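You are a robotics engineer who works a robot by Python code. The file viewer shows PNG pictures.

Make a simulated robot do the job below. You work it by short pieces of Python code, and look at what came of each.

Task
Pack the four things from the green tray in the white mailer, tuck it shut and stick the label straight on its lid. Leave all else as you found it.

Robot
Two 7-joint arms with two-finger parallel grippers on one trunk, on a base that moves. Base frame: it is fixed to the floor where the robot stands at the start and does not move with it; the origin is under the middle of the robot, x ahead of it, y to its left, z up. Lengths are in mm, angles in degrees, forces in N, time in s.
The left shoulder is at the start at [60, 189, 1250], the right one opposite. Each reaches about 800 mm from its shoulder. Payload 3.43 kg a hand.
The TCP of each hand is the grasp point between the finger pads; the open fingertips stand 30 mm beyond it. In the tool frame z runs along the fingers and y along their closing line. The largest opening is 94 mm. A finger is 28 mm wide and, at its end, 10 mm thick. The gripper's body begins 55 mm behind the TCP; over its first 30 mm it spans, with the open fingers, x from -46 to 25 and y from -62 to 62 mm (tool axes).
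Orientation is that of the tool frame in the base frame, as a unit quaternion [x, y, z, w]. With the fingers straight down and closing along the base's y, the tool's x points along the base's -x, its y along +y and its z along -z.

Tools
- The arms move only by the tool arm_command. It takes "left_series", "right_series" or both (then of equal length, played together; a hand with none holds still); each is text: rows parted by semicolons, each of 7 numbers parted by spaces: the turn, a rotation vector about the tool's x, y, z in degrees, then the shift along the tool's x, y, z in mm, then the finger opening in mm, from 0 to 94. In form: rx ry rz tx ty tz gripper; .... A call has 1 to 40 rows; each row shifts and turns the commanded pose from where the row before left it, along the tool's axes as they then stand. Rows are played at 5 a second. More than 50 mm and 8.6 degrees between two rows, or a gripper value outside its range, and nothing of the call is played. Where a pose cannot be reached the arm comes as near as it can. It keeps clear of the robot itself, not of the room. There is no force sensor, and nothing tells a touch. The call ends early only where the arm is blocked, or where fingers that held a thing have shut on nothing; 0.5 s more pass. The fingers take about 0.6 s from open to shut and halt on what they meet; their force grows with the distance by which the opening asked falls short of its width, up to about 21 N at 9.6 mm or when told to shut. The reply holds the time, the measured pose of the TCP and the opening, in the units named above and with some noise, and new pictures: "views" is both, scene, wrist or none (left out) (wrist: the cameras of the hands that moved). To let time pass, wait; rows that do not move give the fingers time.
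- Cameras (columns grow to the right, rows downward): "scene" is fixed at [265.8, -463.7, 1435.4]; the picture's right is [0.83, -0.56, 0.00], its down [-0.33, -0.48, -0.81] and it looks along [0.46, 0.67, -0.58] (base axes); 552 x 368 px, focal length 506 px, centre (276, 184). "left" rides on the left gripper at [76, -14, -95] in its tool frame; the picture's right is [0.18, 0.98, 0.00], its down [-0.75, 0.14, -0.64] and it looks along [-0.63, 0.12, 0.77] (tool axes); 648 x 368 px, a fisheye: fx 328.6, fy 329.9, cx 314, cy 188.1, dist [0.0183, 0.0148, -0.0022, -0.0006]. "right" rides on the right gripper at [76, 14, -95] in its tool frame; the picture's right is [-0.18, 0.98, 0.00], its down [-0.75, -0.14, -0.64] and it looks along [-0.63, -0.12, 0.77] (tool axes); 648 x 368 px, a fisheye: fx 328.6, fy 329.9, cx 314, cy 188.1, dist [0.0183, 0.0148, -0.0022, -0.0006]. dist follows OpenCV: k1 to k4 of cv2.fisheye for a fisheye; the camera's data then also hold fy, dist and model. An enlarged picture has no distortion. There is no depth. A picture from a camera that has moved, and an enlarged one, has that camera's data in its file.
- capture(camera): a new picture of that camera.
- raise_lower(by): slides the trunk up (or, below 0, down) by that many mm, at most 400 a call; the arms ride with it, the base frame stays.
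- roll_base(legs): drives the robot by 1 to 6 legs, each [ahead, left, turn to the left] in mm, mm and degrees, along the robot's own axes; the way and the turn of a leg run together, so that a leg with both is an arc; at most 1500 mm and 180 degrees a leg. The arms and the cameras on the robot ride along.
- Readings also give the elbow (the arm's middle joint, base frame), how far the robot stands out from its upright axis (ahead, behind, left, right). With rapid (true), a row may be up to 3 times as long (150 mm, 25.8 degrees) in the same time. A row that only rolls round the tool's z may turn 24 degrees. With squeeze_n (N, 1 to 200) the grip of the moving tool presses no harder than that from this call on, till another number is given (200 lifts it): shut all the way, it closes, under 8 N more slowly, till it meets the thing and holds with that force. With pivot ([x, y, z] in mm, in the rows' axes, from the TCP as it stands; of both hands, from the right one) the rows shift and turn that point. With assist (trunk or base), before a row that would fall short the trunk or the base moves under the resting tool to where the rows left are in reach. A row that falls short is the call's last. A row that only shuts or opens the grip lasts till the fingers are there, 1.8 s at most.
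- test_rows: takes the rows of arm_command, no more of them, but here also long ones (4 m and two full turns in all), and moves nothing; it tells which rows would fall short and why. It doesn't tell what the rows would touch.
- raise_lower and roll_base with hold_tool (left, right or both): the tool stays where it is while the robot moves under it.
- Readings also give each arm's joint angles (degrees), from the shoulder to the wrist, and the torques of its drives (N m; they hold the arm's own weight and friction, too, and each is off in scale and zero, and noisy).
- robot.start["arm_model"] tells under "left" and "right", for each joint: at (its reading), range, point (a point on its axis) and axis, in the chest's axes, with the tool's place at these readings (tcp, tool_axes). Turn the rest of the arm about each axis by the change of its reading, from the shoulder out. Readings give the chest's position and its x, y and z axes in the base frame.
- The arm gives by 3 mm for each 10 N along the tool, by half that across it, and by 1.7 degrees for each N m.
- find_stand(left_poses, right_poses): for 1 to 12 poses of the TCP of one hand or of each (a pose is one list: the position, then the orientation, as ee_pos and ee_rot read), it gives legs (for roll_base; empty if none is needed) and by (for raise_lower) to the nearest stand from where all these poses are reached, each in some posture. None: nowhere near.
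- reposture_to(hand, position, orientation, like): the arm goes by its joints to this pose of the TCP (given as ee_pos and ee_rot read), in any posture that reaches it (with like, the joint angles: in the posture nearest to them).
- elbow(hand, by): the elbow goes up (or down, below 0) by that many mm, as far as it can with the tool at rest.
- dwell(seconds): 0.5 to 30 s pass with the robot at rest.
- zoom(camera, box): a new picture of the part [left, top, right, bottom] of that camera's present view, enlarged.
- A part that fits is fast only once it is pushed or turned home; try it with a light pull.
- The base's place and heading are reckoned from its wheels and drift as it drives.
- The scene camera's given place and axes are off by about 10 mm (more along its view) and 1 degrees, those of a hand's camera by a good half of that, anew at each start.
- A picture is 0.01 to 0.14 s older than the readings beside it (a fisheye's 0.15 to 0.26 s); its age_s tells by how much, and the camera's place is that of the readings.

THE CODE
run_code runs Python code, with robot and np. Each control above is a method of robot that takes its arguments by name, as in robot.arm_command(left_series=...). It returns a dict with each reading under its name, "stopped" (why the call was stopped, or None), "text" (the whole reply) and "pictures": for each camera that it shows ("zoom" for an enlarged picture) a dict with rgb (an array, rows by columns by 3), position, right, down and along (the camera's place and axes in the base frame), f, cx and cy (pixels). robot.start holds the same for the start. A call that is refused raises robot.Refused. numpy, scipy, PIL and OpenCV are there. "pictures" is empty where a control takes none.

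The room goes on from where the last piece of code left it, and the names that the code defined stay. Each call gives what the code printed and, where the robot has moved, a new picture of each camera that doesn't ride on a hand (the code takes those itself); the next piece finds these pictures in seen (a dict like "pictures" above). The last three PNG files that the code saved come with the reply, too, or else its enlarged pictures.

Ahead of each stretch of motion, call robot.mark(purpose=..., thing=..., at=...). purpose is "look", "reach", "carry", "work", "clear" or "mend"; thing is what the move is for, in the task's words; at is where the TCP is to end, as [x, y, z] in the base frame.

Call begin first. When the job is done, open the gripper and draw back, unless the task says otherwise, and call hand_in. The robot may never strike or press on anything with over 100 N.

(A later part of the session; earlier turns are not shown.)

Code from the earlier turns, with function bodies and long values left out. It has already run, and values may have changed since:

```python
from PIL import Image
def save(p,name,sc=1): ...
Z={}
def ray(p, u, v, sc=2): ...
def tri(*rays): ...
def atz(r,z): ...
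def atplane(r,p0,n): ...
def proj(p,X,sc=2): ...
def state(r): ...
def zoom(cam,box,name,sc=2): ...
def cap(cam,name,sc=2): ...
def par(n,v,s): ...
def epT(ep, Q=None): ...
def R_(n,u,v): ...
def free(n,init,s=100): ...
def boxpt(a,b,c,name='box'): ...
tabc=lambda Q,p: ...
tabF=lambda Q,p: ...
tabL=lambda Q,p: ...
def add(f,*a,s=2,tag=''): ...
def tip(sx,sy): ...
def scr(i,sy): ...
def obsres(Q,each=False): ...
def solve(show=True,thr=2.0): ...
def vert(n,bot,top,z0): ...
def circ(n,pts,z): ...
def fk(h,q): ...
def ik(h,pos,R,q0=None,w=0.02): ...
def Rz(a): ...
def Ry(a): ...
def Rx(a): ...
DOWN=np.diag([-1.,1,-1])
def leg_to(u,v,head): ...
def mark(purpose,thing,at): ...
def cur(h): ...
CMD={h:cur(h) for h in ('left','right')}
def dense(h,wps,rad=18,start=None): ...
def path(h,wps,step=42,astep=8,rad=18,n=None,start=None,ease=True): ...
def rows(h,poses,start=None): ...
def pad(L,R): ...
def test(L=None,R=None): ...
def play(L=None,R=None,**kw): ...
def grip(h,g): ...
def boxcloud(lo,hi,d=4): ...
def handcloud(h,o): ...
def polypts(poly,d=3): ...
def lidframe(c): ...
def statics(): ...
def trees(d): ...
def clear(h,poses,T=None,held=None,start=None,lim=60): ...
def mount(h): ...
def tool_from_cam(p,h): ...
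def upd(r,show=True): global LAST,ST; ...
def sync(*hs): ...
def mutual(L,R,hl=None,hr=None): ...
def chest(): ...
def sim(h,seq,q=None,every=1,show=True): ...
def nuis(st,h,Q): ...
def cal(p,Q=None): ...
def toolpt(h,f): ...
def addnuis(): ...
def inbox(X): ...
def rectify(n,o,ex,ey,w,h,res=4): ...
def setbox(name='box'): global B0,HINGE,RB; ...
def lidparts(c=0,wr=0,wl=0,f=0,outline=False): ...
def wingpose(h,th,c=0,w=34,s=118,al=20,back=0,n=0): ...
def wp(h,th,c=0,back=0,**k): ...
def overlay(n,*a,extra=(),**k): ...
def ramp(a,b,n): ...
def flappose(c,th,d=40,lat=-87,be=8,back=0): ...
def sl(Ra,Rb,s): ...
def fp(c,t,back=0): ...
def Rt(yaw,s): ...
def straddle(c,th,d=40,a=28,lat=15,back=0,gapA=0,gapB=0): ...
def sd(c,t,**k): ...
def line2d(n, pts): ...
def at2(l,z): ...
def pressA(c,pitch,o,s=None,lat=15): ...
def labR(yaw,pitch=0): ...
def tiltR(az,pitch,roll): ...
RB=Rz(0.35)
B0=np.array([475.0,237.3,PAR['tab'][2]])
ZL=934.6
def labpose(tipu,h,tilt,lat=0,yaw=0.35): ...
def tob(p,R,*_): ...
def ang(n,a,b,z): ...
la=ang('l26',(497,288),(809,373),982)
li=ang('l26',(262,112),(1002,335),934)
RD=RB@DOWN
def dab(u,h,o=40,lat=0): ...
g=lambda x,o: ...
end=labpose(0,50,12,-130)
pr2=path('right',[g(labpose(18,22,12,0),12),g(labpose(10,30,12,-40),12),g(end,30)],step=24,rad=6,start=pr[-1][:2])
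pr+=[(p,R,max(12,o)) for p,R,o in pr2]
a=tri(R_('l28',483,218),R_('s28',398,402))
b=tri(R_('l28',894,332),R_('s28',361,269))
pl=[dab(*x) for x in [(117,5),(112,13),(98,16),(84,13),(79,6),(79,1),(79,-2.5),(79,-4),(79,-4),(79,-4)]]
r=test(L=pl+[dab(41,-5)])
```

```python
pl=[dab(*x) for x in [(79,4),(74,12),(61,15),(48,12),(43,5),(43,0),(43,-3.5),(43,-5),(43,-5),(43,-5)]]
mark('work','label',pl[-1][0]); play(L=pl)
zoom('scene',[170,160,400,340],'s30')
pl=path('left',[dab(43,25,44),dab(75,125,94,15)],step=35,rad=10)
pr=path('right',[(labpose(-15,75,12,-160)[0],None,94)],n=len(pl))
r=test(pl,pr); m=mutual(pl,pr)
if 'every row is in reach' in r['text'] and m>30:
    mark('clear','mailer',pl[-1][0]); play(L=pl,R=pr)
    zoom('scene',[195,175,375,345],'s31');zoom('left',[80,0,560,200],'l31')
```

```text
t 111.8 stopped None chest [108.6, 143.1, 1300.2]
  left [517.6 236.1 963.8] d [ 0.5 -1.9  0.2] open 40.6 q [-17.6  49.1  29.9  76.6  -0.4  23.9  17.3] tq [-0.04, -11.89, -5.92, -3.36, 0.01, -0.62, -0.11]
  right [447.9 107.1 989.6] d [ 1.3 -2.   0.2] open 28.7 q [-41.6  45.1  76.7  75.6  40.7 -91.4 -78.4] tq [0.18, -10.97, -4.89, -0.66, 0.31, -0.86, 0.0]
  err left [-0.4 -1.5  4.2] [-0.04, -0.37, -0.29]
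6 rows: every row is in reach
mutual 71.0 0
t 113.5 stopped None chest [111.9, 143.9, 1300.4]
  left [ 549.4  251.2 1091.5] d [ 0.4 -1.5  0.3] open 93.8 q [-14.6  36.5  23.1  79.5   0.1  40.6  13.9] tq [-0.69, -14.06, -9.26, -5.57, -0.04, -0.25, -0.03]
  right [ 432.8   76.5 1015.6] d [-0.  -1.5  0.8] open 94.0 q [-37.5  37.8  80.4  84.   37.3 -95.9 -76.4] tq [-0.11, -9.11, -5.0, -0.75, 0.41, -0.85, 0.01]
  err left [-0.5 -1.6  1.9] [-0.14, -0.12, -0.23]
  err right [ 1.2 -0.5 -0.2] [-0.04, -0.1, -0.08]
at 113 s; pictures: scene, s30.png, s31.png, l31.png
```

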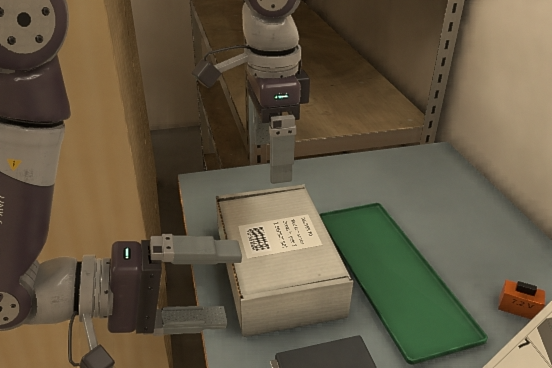

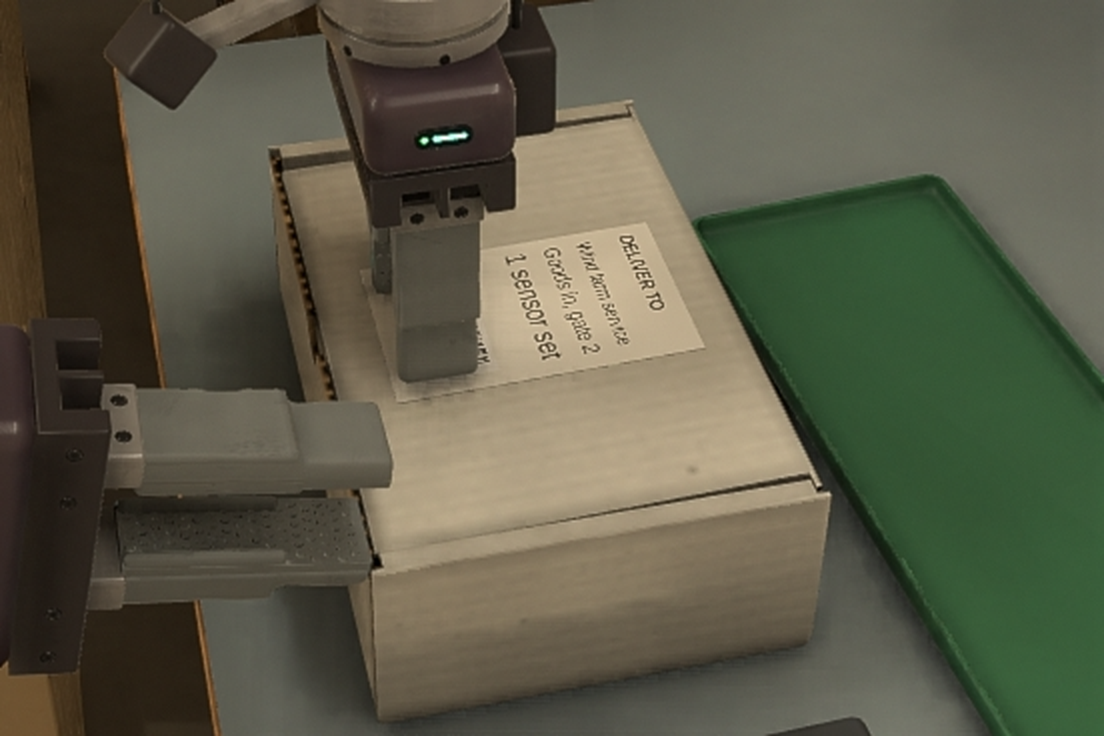

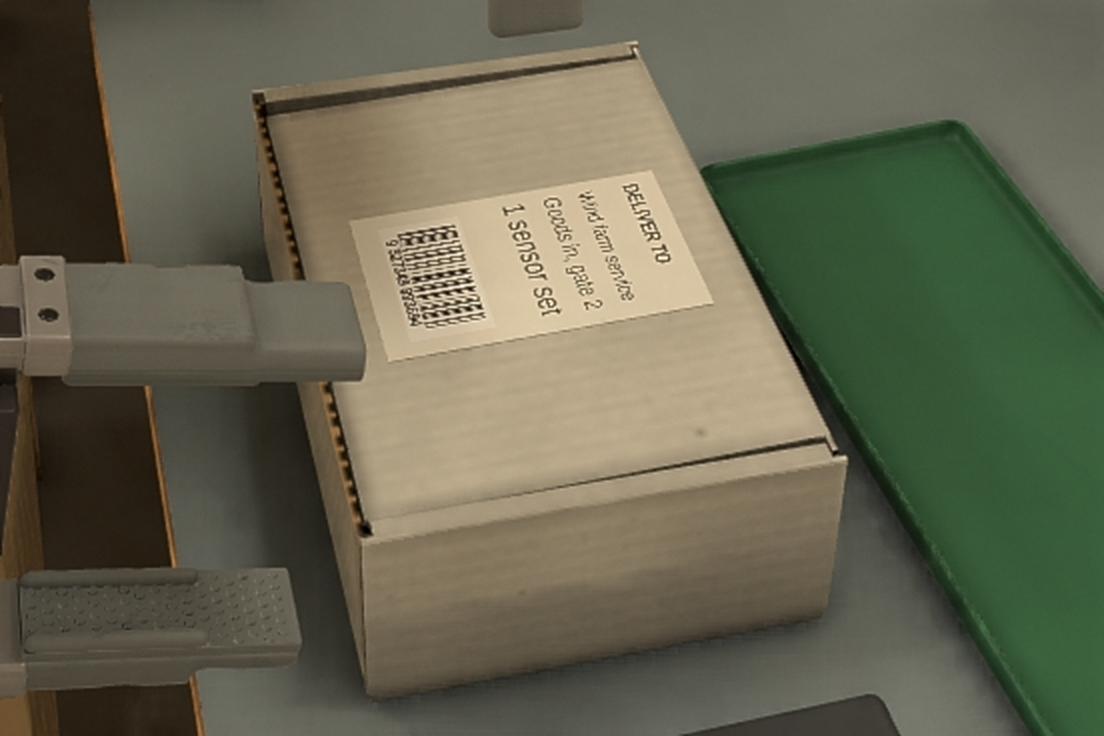

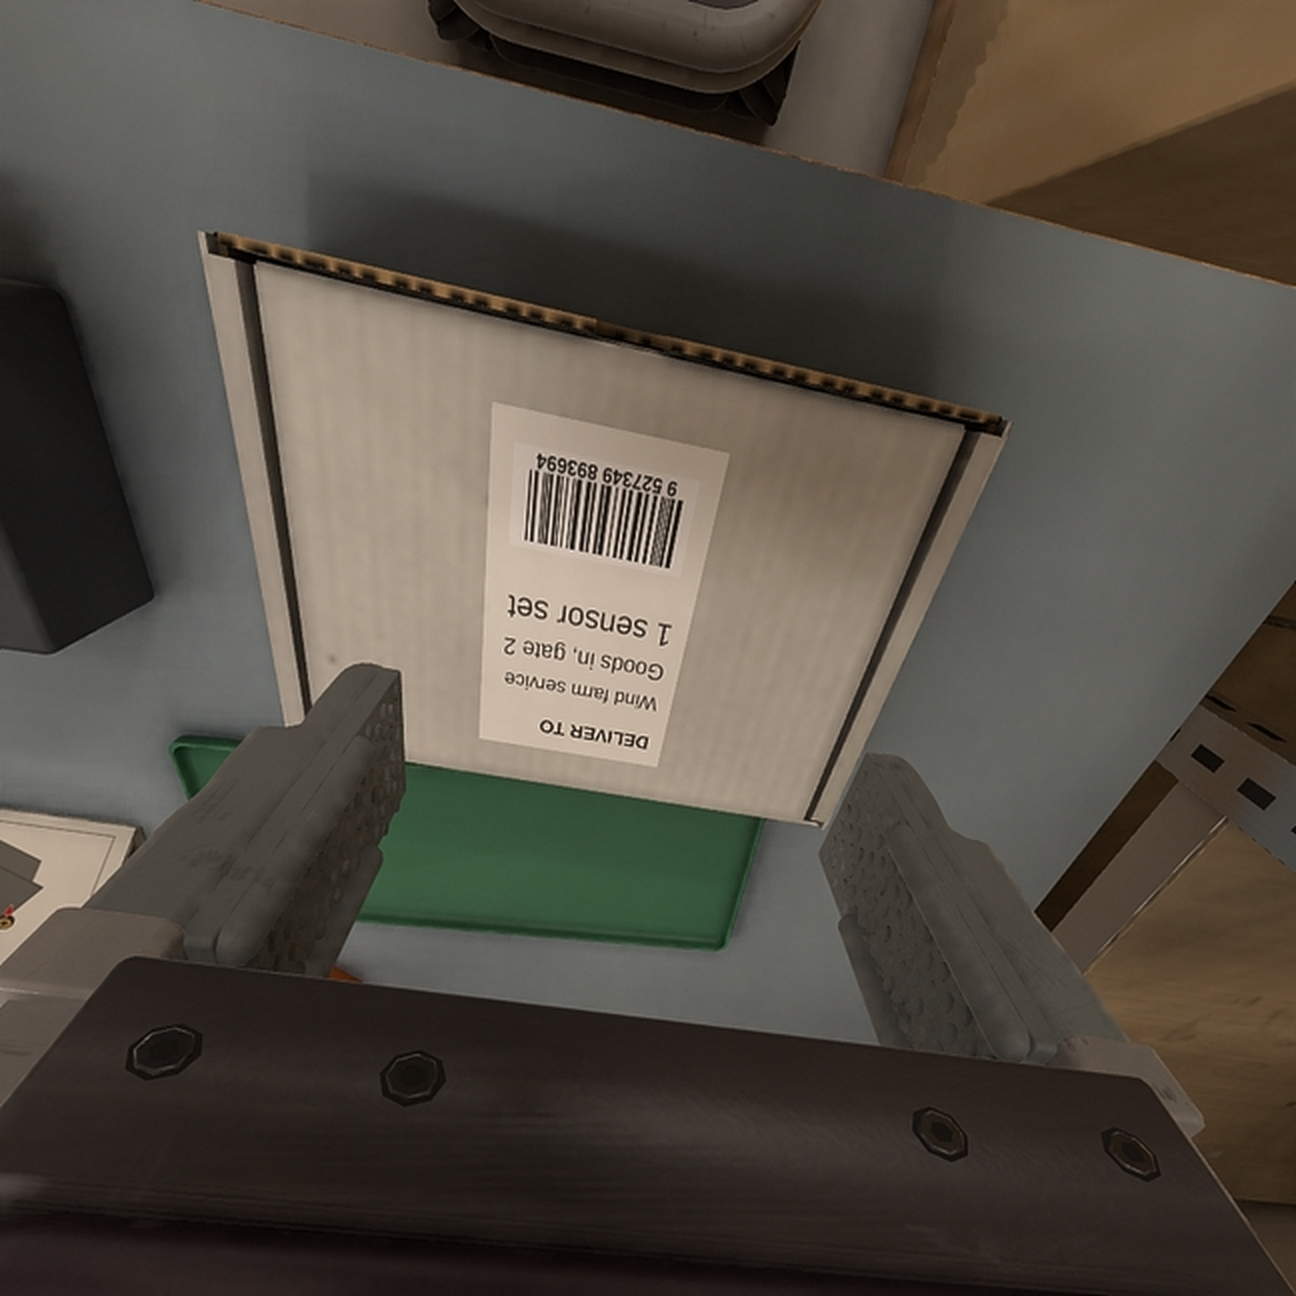

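```python
pr=path('right',[((425,45,1075),labR(0.35,30),94)],step=35)
r=test(R=pr)
if 'every row is in reach' in r['text']:
    mark('clear','mailer',pr[-1][0]); play(R=pr)
upd(robot.dwell(seconds=2),False)
zoom('scene',[195,175,375,345],'s32');zoom('left',[80,0,560,200],'l32')
C=[tri(R_('l31',*a),R_('s31',*b))[0] for a,b in [((493,402),(388,363)),((730,453),(350,221)),((657,767),(651,170)),((479,738),(713,303))]]
print(np.array([inbox(c) for c in C]))
print('label',ang('l31',(493,402),(730,453),933)[0],ang('l31',(479,738),(657,767),936)[0],'lid',ang('l31',(255,261),(965,428),932)[0])
zoom('left',[0,40,200,330],'l33');zoom('right',[200,0,648,200],'r33')
Image.fromarray(np.concatenate([Z['S0']['rgb'],cap('scene','S33')['rgb']],1)).save('S33.png')
save(Z['s32'],'s32.png',2)
```

```text
5 rows: right hand would fall short: row 1, 2, 3, 4, 5 (row 1: the arm would meet the robot's body; short by 8.0 mm and 2.0 degrees; the last pose is in reach with the trunk moved by -50.0 mm; with assist the robot looks for a place from which the rows are in reach)
[[ 25.1 -39.4  71.4]
 [ 25.3  37.1  71.3]
 [138.9  36.8  76. ]
 [138.7 -39.3  76.2]]
label 0.53 0.4 lid 0.25
at 115 s; pictures: scene, r33.png, S33.png, s32.png
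```

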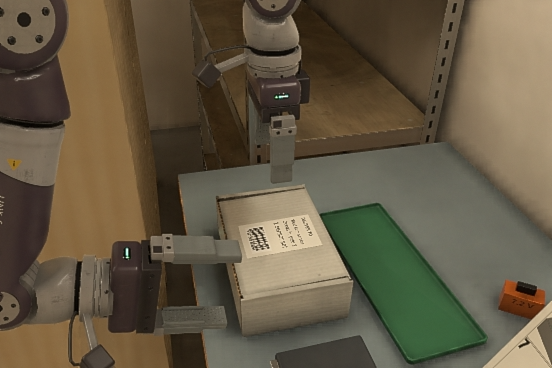

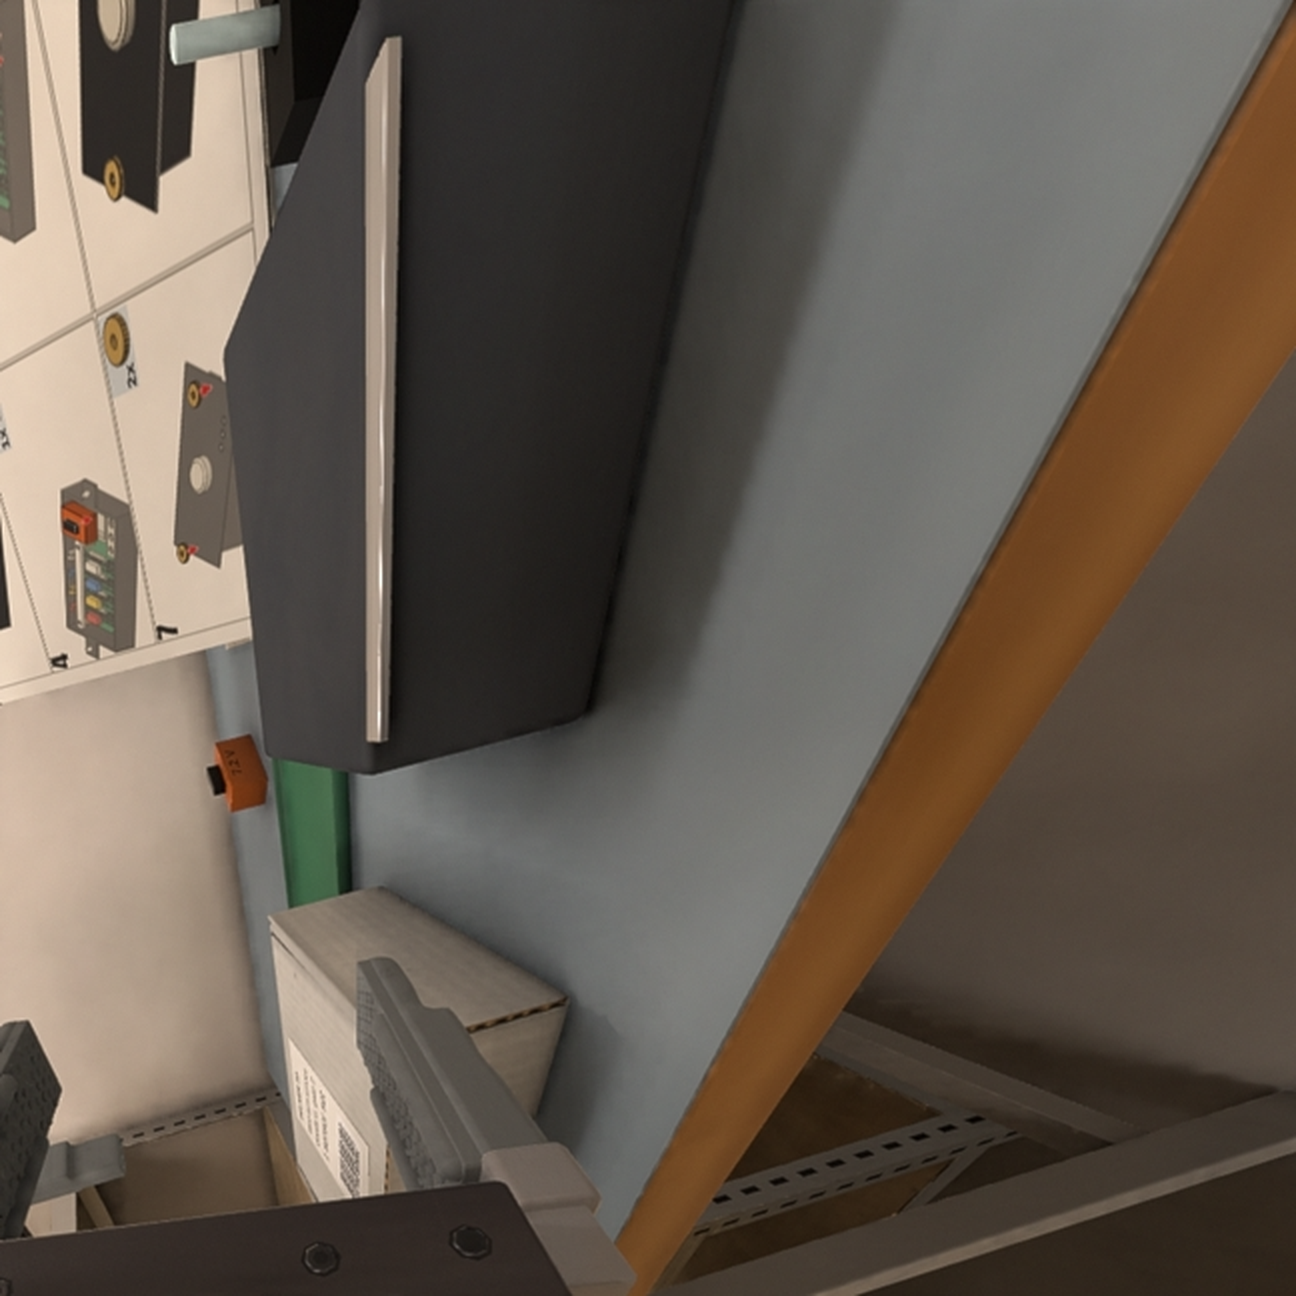

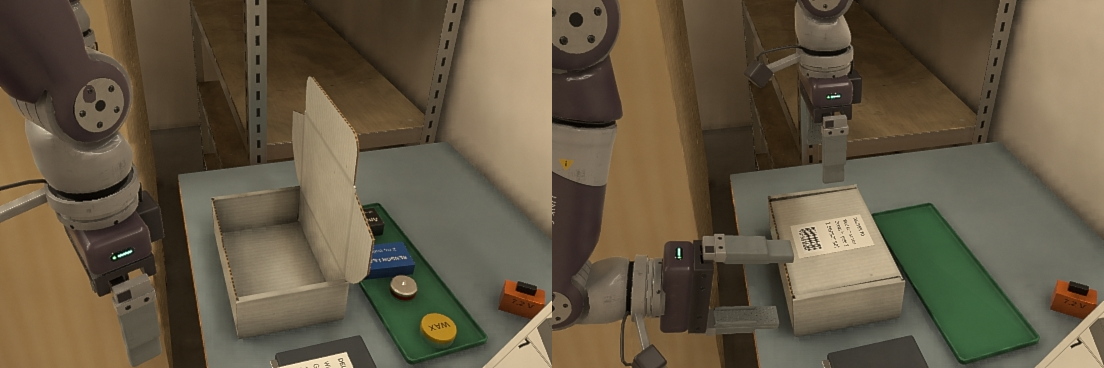

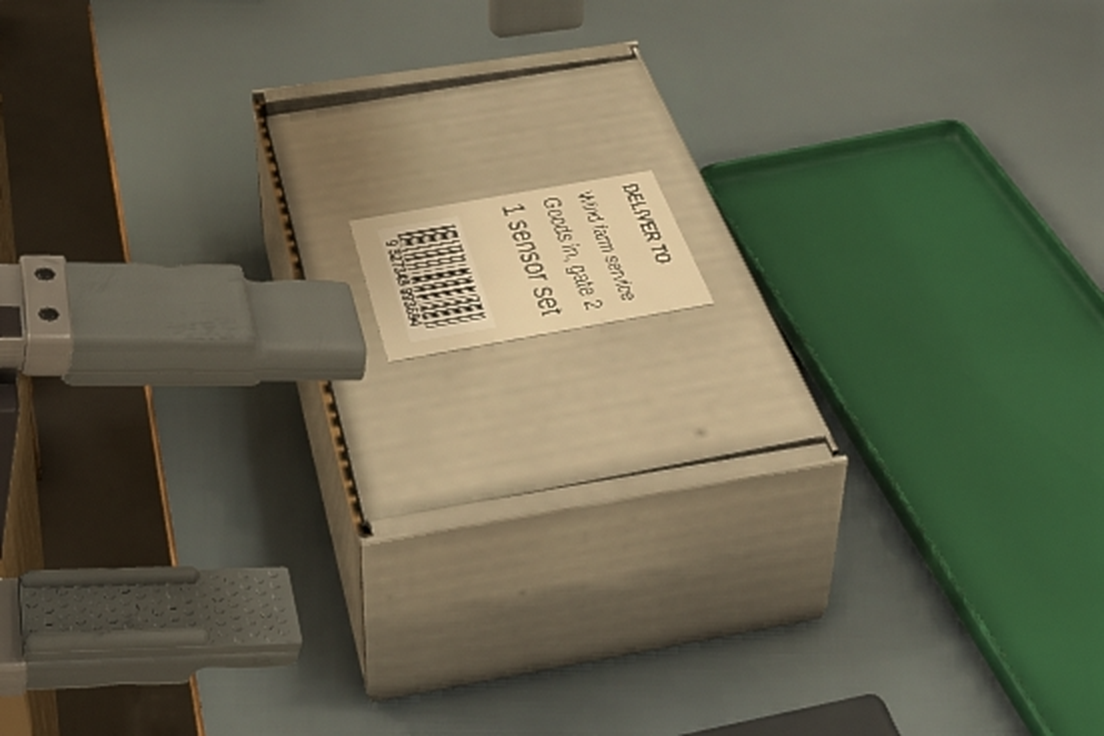

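```python
mark('clear','mailer',CMD['right'][0]+[0,0,90]); upd(robot.raise_lower(by=90))
zoom('right',[150,0,648,120],'r34');zoom('left',[0,0,260,200],'l34')
```

```text
t 117.1 stopped None chest [110.9, 144.6, 1389.2]
  left [ 549.4  251.1 1181.1] d [-0.4 -1.5  0.8] open 93.8 q [-14.5  36.9  22.2  80.1   0.1  40.6  13.8] tq [-0.53, -14.85, -9.14, -5.0, 0.03, -0.19, -0.09]
  right [ 433.3   76.9 1104.5] d [ 0.3 -1.7  0. ] open 94.0 q [-37.4  36.6  81.8  83.2  37.2 -95.5 -76.8] tq [-0.06, -9.89, -4.69, -0.34, 0.36, -0.83, 0.03]
at 117 s; pictures: scene, r34.png, l34.png
```

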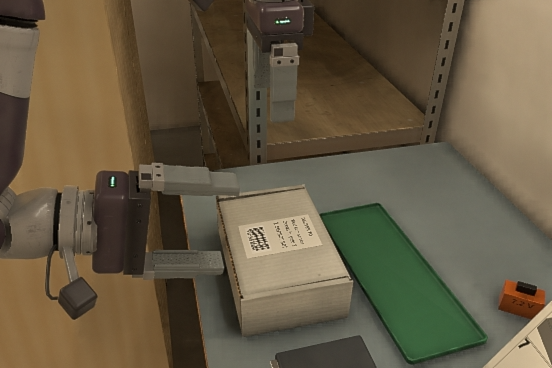

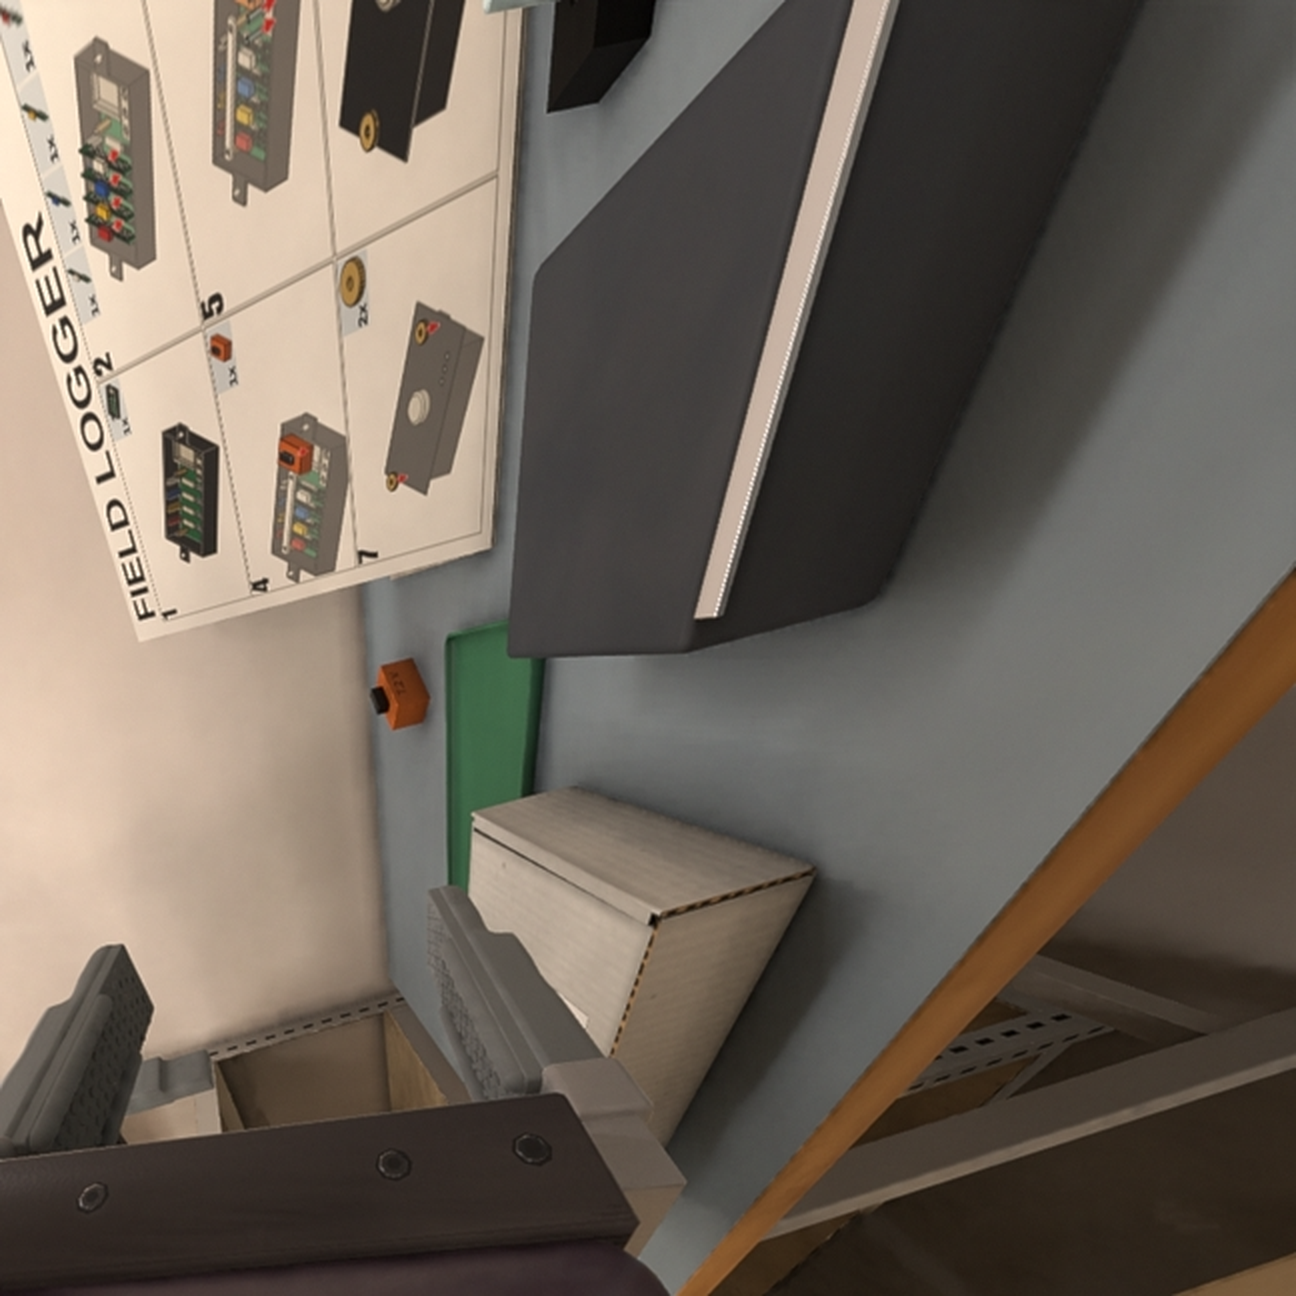

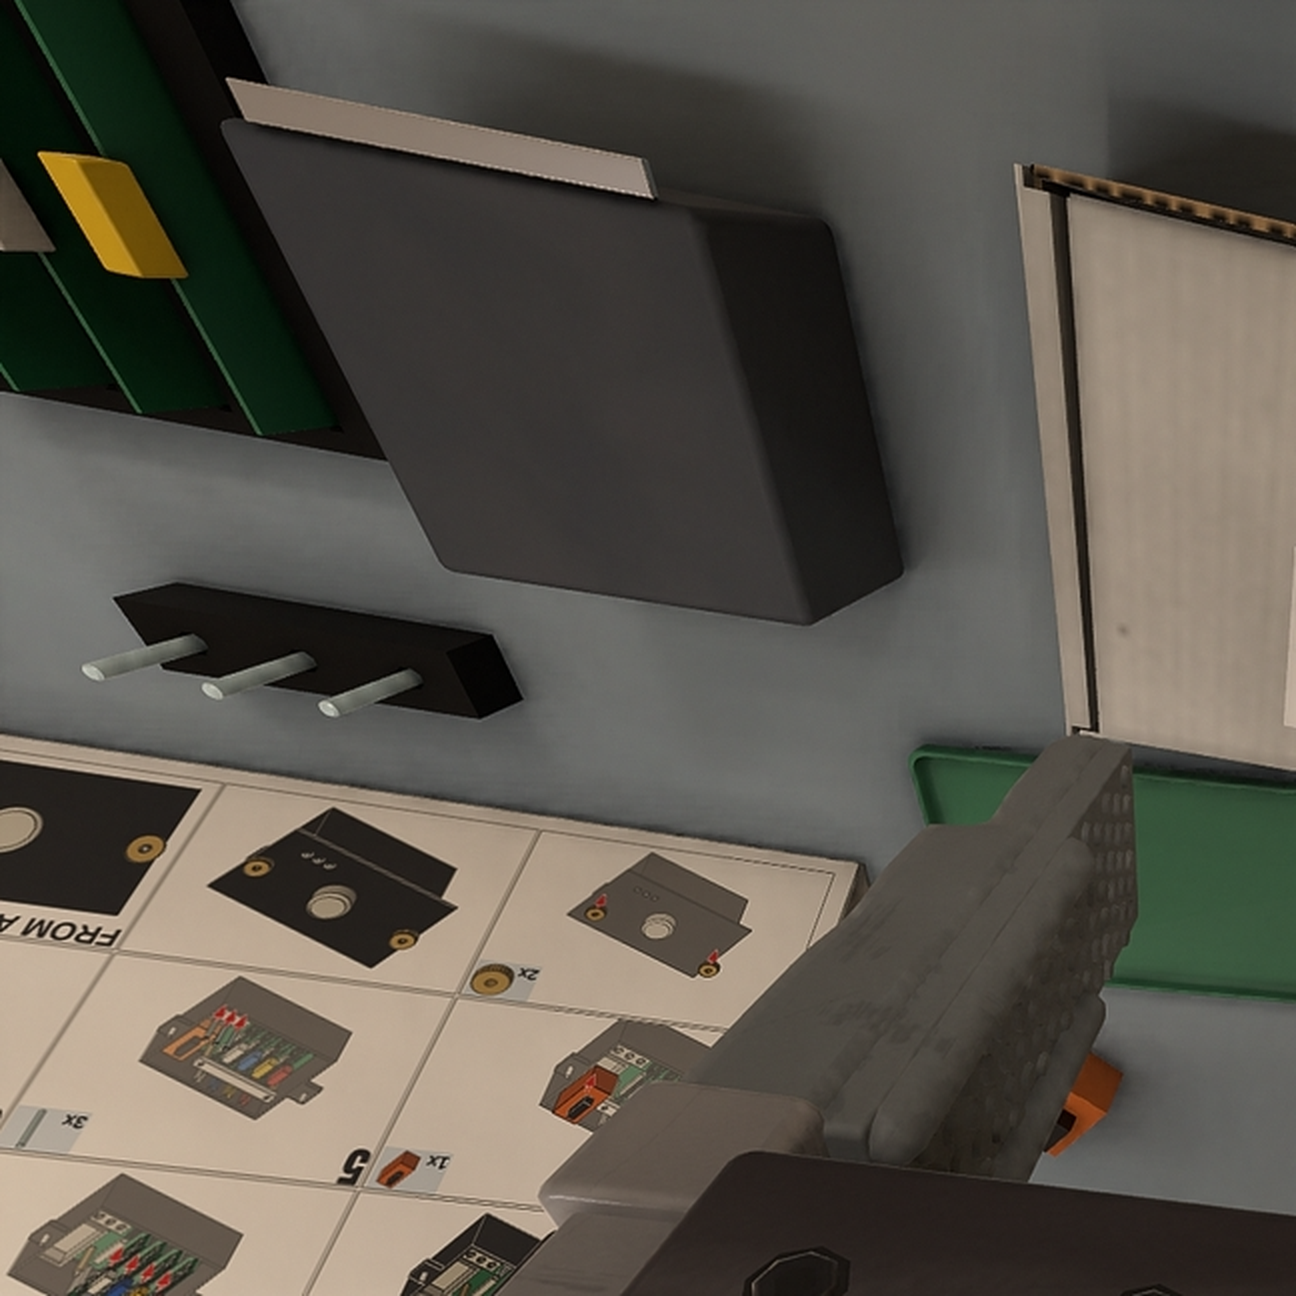

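Request:
hand_in()

```text
Handed in.
```

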